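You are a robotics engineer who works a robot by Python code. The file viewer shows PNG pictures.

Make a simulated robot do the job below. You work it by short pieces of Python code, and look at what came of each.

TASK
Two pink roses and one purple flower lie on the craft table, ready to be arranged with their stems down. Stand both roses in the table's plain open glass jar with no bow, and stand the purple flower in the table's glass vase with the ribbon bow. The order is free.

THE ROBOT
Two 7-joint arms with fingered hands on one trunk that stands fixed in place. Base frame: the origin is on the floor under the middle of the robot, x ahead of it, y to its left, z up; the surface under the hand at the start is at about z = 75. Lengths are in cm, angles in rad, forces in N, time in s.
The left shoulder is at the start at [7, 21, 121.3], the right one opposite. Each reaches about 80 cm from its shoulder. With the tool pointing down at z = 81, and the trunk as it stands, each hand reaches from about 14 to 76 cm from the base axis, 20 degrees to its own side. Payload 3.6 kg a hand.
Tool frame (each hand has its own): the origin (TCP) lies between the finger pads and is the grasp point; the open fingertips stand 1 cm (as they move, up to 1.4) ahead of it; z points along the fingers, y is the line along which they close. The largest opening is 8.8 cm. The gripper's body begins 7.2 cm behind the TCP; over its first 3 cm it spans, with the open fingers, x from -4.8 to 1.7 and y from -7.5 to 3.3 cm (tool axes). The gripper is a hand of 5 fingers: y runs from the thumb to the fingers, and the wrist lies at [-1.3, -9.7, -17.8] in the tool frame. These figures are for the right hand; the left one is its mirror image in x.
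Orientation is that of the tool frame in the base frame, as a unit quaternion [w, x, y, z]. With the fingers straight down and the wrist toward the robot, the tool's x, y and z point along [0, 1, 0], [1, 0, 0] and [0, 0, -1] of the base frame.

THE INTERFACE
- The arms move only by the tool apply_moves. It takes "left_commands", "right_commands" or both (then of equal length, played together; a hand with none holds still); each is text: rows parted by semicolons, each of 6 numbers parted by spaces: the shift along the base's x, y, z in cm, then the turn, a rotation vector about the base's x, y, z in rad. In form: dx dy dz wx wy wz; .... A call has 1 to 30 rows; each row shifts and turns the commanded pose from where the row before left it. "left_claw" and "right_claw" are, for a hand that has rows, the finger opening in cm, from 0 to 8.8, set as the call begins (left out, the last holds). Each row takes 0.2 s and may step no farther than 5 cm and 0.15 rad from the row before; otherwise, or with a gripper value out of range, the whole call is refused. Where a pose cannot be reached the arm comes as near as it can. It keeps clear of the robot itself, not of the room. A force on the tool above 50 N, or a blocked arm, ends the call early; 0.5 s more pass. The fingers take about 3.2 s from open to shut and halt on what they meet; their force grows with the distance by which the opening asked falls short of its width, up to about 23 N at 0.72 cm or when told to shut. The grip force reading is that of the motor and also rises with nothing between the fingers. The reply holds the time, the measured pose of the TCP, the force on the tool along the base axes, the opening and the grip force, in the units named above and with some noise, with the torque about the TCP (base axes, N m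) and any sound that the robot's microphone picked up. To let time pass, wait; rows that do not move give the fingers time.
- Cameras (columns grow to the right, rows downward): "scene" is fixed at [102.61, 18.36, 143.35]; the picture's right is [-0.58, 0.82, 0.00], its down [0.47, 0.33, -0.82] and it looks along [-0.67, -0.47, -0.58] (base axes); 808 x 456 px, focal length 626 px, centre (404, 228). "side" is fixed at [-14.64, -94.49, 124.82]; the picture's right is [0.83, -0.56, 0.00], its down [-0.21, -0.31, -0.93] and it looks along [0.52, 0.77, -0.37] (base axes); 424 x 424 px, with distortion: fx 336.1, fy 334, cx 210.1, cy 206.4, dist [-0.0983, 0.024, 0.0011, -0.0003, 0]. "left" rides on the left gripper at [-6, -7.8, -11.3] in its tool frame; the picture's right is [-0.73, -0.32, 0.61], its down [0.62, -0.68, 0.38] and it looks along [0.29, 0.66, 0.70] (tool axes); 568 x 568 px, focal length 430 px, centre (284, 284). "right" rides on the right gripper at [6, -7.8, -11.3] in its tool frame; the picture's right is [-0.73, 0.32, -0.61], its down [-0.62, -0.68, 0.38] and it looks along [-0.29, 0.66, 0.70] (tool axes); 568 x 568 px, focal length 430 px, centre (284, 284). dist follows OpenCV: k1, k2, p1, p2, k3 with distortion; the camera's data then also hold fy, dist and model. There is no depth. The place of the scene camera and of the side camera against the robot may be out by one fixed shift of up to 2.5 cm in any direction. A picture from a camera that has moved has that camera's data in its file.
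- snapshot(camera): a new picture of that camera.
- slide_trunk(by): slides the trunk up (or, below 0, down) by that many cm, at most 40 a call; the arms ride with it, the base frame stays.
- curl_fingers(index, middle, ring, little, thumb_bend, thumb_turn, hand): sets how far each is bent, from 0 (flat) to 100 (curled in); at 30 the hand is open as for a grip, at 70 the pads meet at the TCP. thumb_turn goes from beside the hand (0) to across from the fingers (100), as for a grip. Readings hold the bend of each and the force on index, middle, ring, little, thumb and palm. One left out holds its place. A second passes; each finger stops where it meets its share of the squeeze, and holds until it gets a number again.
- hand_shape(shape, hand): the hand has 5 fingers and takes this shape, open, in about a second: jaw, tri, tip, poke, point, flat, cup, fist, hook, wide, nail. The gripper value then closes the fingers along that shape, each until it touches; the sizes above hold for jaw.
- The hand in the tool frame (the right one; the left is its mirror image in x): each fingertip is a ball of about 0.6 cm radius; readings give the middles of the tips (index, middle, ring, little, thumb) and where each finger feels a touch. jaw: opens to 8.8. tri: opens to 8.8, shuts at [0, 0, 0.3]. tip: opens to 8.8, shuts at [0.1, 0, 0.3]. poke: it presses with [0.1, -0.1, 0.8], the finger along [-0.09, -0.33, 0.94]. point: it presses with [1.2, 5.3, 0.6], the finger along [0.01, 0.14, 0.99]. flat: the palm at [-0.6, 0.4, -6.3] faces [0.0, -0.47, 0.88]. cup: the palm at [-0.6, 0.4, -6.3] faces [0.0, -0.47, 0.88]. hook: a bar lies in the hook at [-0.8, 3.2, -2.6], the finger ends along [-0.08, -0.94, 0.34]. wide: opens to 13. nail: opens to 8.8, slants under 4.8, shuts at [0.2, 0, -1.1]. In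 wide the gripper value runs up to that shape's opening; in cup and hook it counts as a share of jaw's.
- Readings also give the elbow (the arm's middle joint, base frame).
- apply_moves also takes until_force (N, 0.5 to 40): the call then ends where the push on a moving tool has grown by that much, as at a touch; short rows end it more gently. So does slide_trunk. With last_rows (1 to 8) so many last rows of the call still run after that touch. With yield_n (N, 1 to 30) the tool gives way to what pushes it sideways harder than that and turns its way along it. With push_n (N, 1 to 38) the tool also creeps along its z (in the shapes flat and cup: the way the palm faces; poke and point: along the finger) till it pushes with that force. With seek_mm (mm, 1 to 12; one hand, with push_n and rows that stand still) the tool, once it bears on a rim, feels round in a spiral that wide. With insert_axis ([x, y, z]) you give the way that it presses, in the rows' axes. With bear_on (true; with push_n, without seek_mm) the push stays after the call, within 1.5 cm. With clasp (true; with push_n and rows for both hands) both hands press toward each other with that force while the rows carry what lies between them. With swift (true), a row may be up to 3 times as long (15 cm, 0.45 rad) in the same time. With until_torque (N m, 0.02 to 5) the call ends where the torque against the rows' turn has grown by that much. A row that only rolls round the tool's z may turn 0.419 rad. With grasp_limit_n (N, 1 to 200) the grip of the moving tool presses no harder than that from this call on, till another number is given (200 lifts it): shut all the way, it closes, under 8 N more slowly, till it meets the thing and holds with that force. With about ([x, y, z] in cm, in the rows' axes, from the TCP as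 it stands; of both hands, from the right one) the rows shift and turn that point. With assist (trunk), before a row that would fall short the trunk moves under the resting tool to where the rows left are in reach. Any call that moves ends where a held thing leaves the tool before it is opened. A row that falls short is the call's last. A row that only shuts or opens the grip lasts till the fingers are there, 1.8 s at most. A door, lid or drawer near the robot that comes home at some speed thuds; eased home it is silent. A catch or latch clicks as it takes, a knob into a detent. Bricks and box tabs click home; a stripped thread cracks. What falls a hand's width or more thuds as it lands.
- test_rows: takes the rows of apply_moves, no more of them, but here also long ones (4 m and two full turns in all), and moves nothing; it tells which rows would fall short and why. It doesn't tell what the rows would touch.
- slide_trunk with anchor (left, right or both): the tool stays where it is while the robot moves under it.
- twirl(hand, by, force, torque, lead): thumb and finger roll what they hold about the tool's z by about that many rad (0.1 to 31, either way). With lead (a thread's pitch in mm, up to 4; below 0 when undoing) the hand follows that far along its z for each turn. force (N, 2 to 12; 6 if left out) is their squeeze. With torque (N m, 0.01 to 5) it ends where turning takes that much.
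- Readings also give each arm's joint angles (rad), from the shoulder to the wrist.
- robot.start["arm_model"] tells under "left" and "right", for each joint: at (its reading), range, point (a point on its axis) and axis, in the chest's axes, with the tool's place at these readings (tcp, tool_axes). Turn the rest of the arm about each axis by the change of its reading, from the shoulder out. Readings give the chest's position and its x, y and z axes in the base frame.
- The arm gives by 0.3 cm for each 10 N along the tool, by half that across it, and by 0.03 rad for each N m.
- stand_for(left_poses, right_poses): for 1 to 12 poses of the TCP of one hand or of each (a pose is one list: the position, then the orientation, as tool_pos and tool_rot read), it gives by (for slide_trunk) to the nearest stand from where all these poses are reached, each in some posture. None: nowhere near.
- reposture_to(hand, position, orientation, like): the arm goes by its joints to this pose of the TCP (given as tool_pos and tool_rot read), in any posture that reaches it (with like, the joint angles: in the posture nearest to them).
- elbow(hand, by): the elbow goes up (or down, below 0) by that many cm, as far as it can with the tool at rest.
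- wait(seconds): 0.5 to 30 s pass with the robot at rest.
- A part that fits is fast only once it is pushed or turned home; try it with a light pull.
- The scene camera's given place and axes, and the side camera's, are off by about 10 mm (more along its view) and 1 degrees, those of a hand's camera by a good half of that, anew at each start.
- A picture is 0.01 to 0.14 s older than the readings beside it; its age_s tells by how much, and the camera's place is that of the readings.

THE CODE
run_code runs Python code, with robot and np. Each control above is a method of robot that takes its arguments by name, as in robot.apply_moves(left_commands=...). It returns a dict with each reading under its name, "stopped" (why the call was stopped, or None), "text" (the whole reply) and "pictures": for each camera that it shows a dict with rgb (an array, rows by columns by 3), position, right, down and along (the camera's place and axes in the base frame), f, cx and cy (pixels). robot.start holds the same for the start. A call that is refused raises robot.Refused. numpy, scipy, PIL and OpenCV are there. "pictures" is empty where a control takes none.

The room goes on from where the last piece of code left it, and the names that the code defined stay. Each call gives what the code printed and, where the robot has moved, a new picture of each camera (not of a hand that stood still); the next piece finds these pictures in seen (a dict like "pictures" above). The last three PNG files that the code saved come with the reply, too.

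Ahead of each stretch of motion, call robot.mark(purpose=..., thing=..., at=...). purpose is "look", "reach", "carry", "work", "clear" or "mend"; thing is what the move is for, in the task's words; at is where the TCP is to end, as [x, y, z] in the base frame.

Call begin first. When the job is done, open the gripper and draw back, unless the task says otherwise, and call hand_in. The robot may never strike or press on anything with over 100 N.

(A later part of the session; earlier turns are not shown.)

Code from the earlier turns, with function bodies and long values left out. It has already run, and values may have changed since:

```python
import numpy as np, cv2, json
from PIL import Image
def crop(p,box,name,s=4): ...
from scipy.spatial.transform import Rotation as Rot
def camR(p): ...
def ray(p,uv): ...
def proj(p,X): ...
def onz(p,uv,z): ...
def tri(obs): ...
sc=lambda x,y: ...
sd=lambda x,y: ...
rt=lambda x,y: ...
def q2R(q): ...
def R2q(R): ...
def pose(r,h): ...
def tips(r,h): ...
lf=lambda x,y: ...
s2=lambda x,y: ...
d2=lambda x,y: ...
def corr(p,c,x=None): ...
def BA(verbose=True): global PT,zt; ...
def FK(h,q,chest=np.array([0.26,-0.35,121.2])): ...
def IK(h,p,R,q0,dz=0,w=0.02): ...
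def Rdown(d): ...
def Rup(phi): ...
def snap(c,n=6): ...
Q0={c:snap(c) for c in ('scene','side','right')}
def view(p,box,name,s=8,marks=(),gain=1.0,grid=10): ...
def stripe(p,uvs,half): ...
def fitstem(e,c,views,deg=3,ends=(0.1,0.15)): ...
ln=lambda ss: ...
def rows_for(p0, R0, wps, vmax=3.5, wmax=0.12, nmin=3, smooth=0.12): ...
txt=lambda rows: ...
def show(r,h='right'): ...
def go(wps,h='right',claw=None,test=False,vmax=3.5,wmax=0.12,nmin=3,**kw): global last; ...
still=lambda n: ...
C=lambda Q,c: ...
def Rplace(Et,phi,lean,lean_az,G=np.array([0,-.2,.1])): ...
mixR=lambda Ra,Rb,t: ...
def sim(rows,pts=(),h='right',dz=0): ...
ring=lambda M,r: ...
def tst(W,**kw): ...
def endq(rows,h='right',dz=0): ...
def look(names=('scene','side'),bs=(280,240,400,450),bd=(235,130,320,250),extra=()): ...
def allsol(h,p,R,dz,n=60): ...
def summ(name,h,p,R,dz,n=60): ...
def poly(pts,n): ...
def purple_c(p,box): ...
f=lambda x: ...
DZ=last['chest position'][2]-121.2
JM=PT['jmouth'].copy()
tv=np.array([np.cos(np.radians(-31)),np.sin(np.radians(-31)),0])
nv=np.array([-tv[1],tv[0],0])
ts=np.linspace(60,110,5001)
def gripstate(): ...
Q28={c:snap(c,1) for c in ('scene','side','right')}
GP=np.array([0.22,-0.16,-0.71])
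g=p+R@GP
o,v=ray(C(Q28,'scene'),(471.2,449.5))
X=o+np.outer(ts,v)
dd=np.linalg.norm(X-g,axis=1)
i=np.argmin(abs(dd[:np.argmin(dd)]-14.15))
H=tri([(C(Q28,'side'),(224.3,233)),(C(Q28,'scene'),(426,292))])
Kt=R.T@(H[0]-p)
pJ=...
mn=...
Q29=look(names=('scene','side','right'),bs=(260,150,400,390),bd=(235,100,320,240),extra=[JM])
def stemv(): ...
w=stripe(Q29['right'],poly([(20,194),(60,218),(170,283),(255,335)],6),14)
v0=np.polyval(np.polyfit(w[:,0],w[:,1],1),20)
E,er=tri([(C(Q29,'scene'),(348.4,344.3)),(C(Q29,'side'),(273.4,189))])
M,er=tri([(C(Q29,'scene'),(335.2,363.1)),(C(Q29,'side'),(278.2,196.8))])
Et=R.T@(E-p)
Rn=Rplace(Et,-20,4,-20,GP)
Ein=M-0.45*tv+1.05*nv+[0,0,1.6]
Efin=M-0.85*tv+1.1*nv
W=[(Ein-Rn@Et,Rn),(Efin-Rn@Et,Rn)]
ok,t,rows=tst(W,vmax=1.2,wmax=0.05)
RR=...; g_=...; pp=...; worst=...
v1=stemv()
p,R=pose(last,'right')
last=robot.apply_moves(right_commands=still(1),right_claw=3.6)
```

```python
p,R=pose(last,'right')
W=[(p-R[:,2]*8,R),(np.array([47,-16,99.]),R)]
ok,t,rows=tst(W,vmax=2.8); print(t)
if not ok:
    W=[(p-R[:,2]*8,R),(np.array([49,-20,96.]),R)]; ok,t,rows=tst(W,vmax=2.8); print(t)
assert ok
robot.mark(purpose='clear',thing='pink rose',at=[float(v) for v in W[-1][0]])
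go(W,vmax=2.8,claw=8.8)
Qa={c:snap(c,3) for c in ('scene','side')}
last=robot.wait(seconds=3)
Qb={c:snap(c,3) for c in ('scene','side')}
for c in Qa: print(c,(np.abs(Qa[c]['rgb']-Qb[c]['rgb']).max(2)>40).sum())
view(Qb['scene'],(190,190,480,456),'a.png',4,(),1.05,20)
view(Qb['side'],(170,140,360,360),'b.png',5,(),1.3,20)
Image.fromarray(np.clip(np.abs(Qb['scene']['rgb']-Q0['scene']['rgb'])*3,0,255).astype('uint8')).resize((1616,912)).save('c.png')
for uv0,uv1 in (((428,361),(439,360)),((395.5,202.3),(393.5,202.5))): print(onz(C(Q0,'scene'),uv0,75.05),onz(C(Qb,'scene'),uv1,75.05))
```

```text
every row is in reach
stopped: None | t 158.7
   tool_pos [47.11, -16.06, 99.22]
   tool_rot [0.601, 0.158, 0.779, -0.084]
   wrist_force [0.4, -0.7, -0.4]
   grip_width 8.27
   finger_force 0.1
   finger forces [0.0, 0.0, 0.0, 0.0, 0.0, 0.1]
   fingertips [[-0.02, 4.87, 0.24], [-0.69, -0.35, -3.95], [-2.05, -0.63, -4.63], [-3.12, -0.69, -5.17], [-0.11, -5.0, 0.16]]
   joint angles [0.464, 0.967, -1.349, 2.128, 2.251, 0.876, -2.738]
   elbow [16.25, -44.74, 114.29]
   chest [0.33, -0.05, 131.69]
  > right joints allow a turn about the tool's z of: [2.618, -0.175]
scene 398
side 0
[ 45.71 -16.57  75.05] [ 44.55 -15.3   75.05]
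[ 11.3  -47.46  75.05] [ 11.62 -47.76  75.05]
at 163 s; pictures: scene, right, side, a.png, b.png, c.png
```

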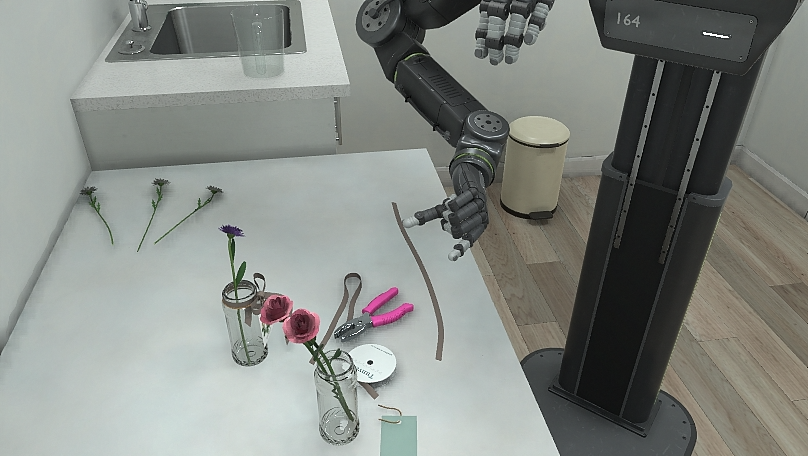

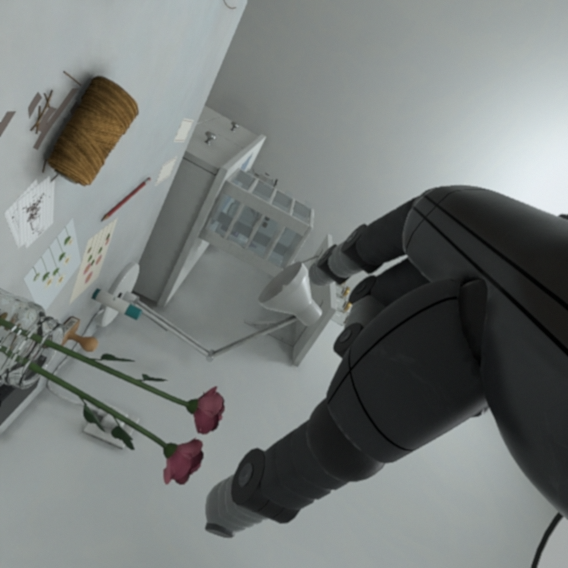

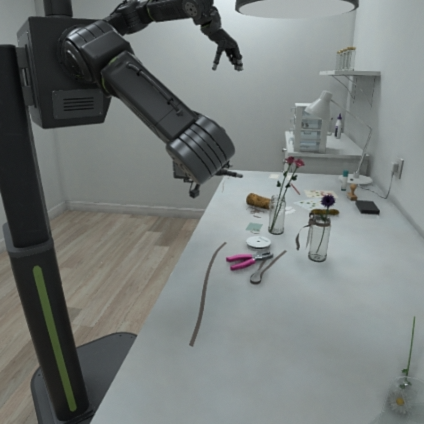

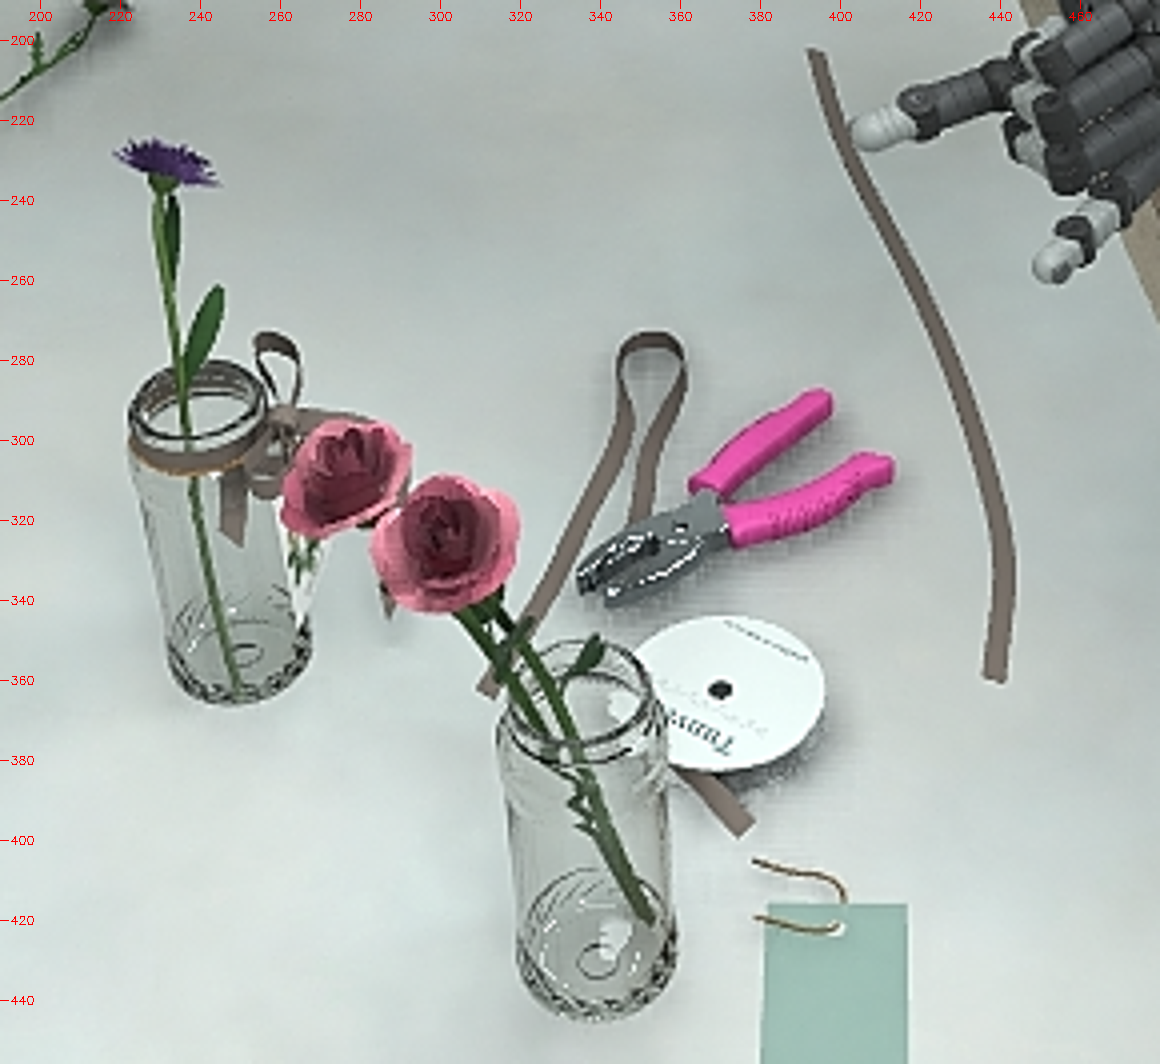

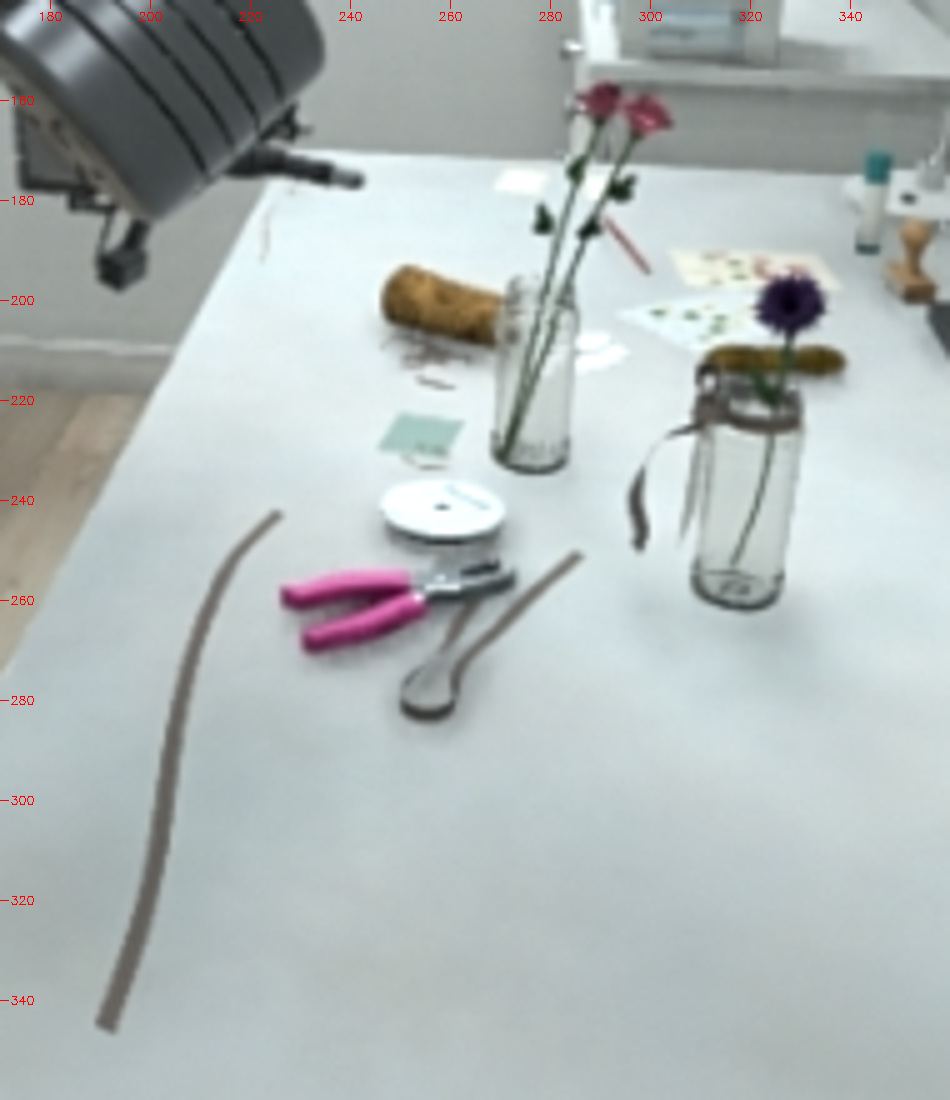

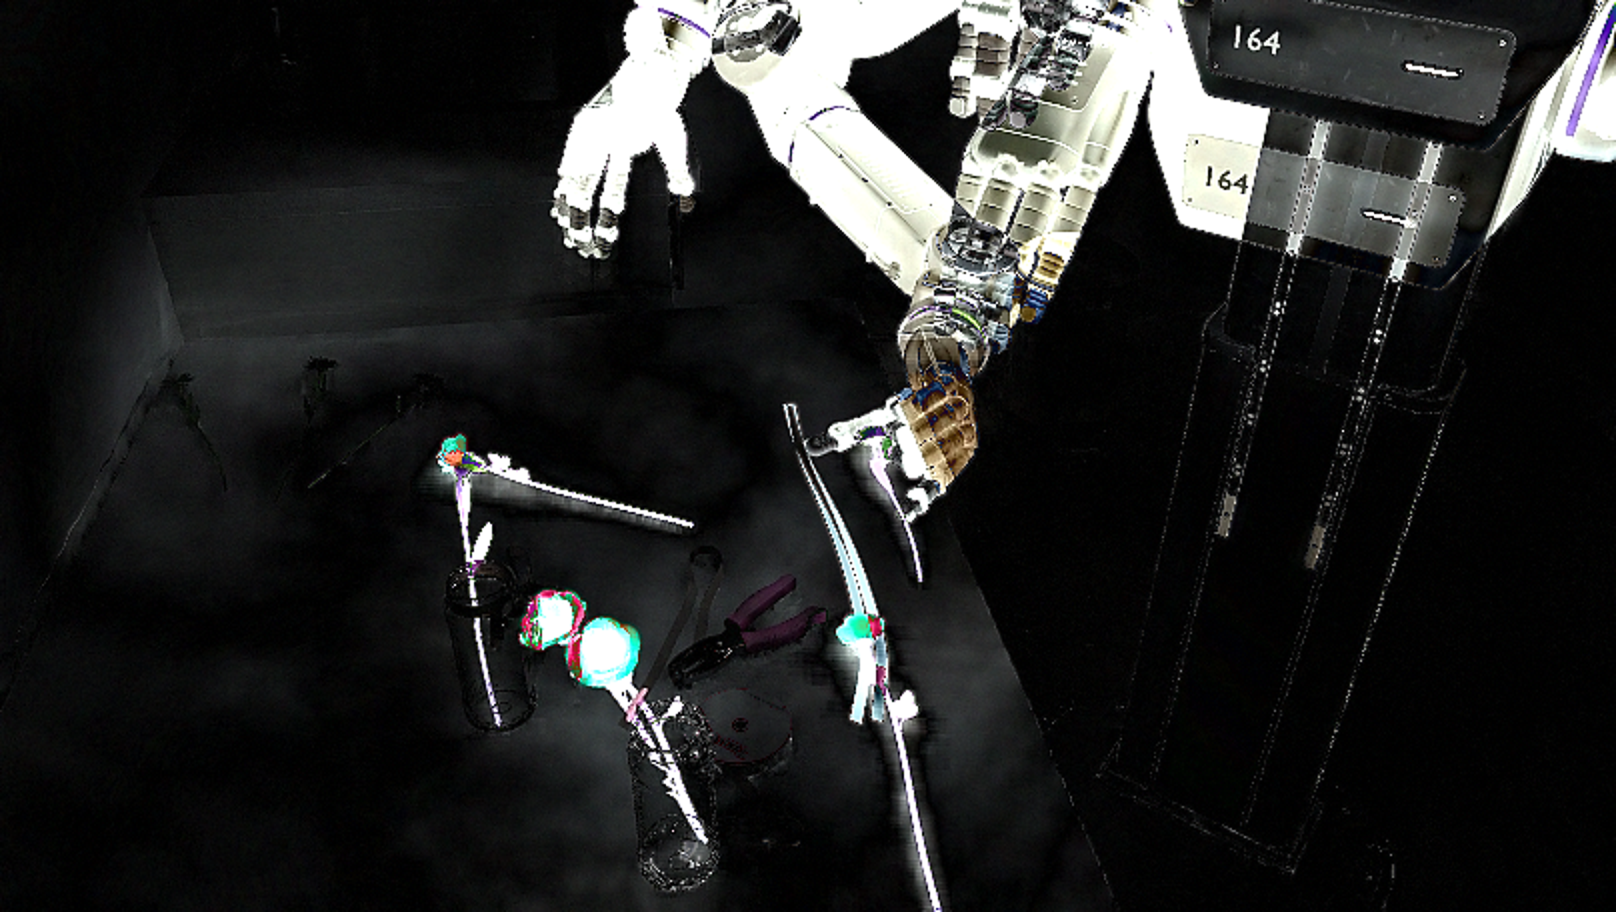

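```python
Qc=snap('scene',3)
for A_,B_ in ((Qa['scene'],Qb['scene']),(Qb['scene'],Qc)):
    m=np.abs(A_['rgb']-B_['rgb']).max(2)>40
    print('flowers and vessels:',m[215:450,210:362].sum(),'hand:',m[180:270,395:500].sum(),'all:',m.sum())
print(last['right_grip_width'],last['left_grip_width'])
```

```text
flowers and vessels: 0 hand: 145 all: 398
flowers and vessels: 0 hand: 0 all: 0
8.27 8.76
at 167 s; pictures: none, as the robot has not moved
```

Request:
hand_in()

```text
Handed in.
```

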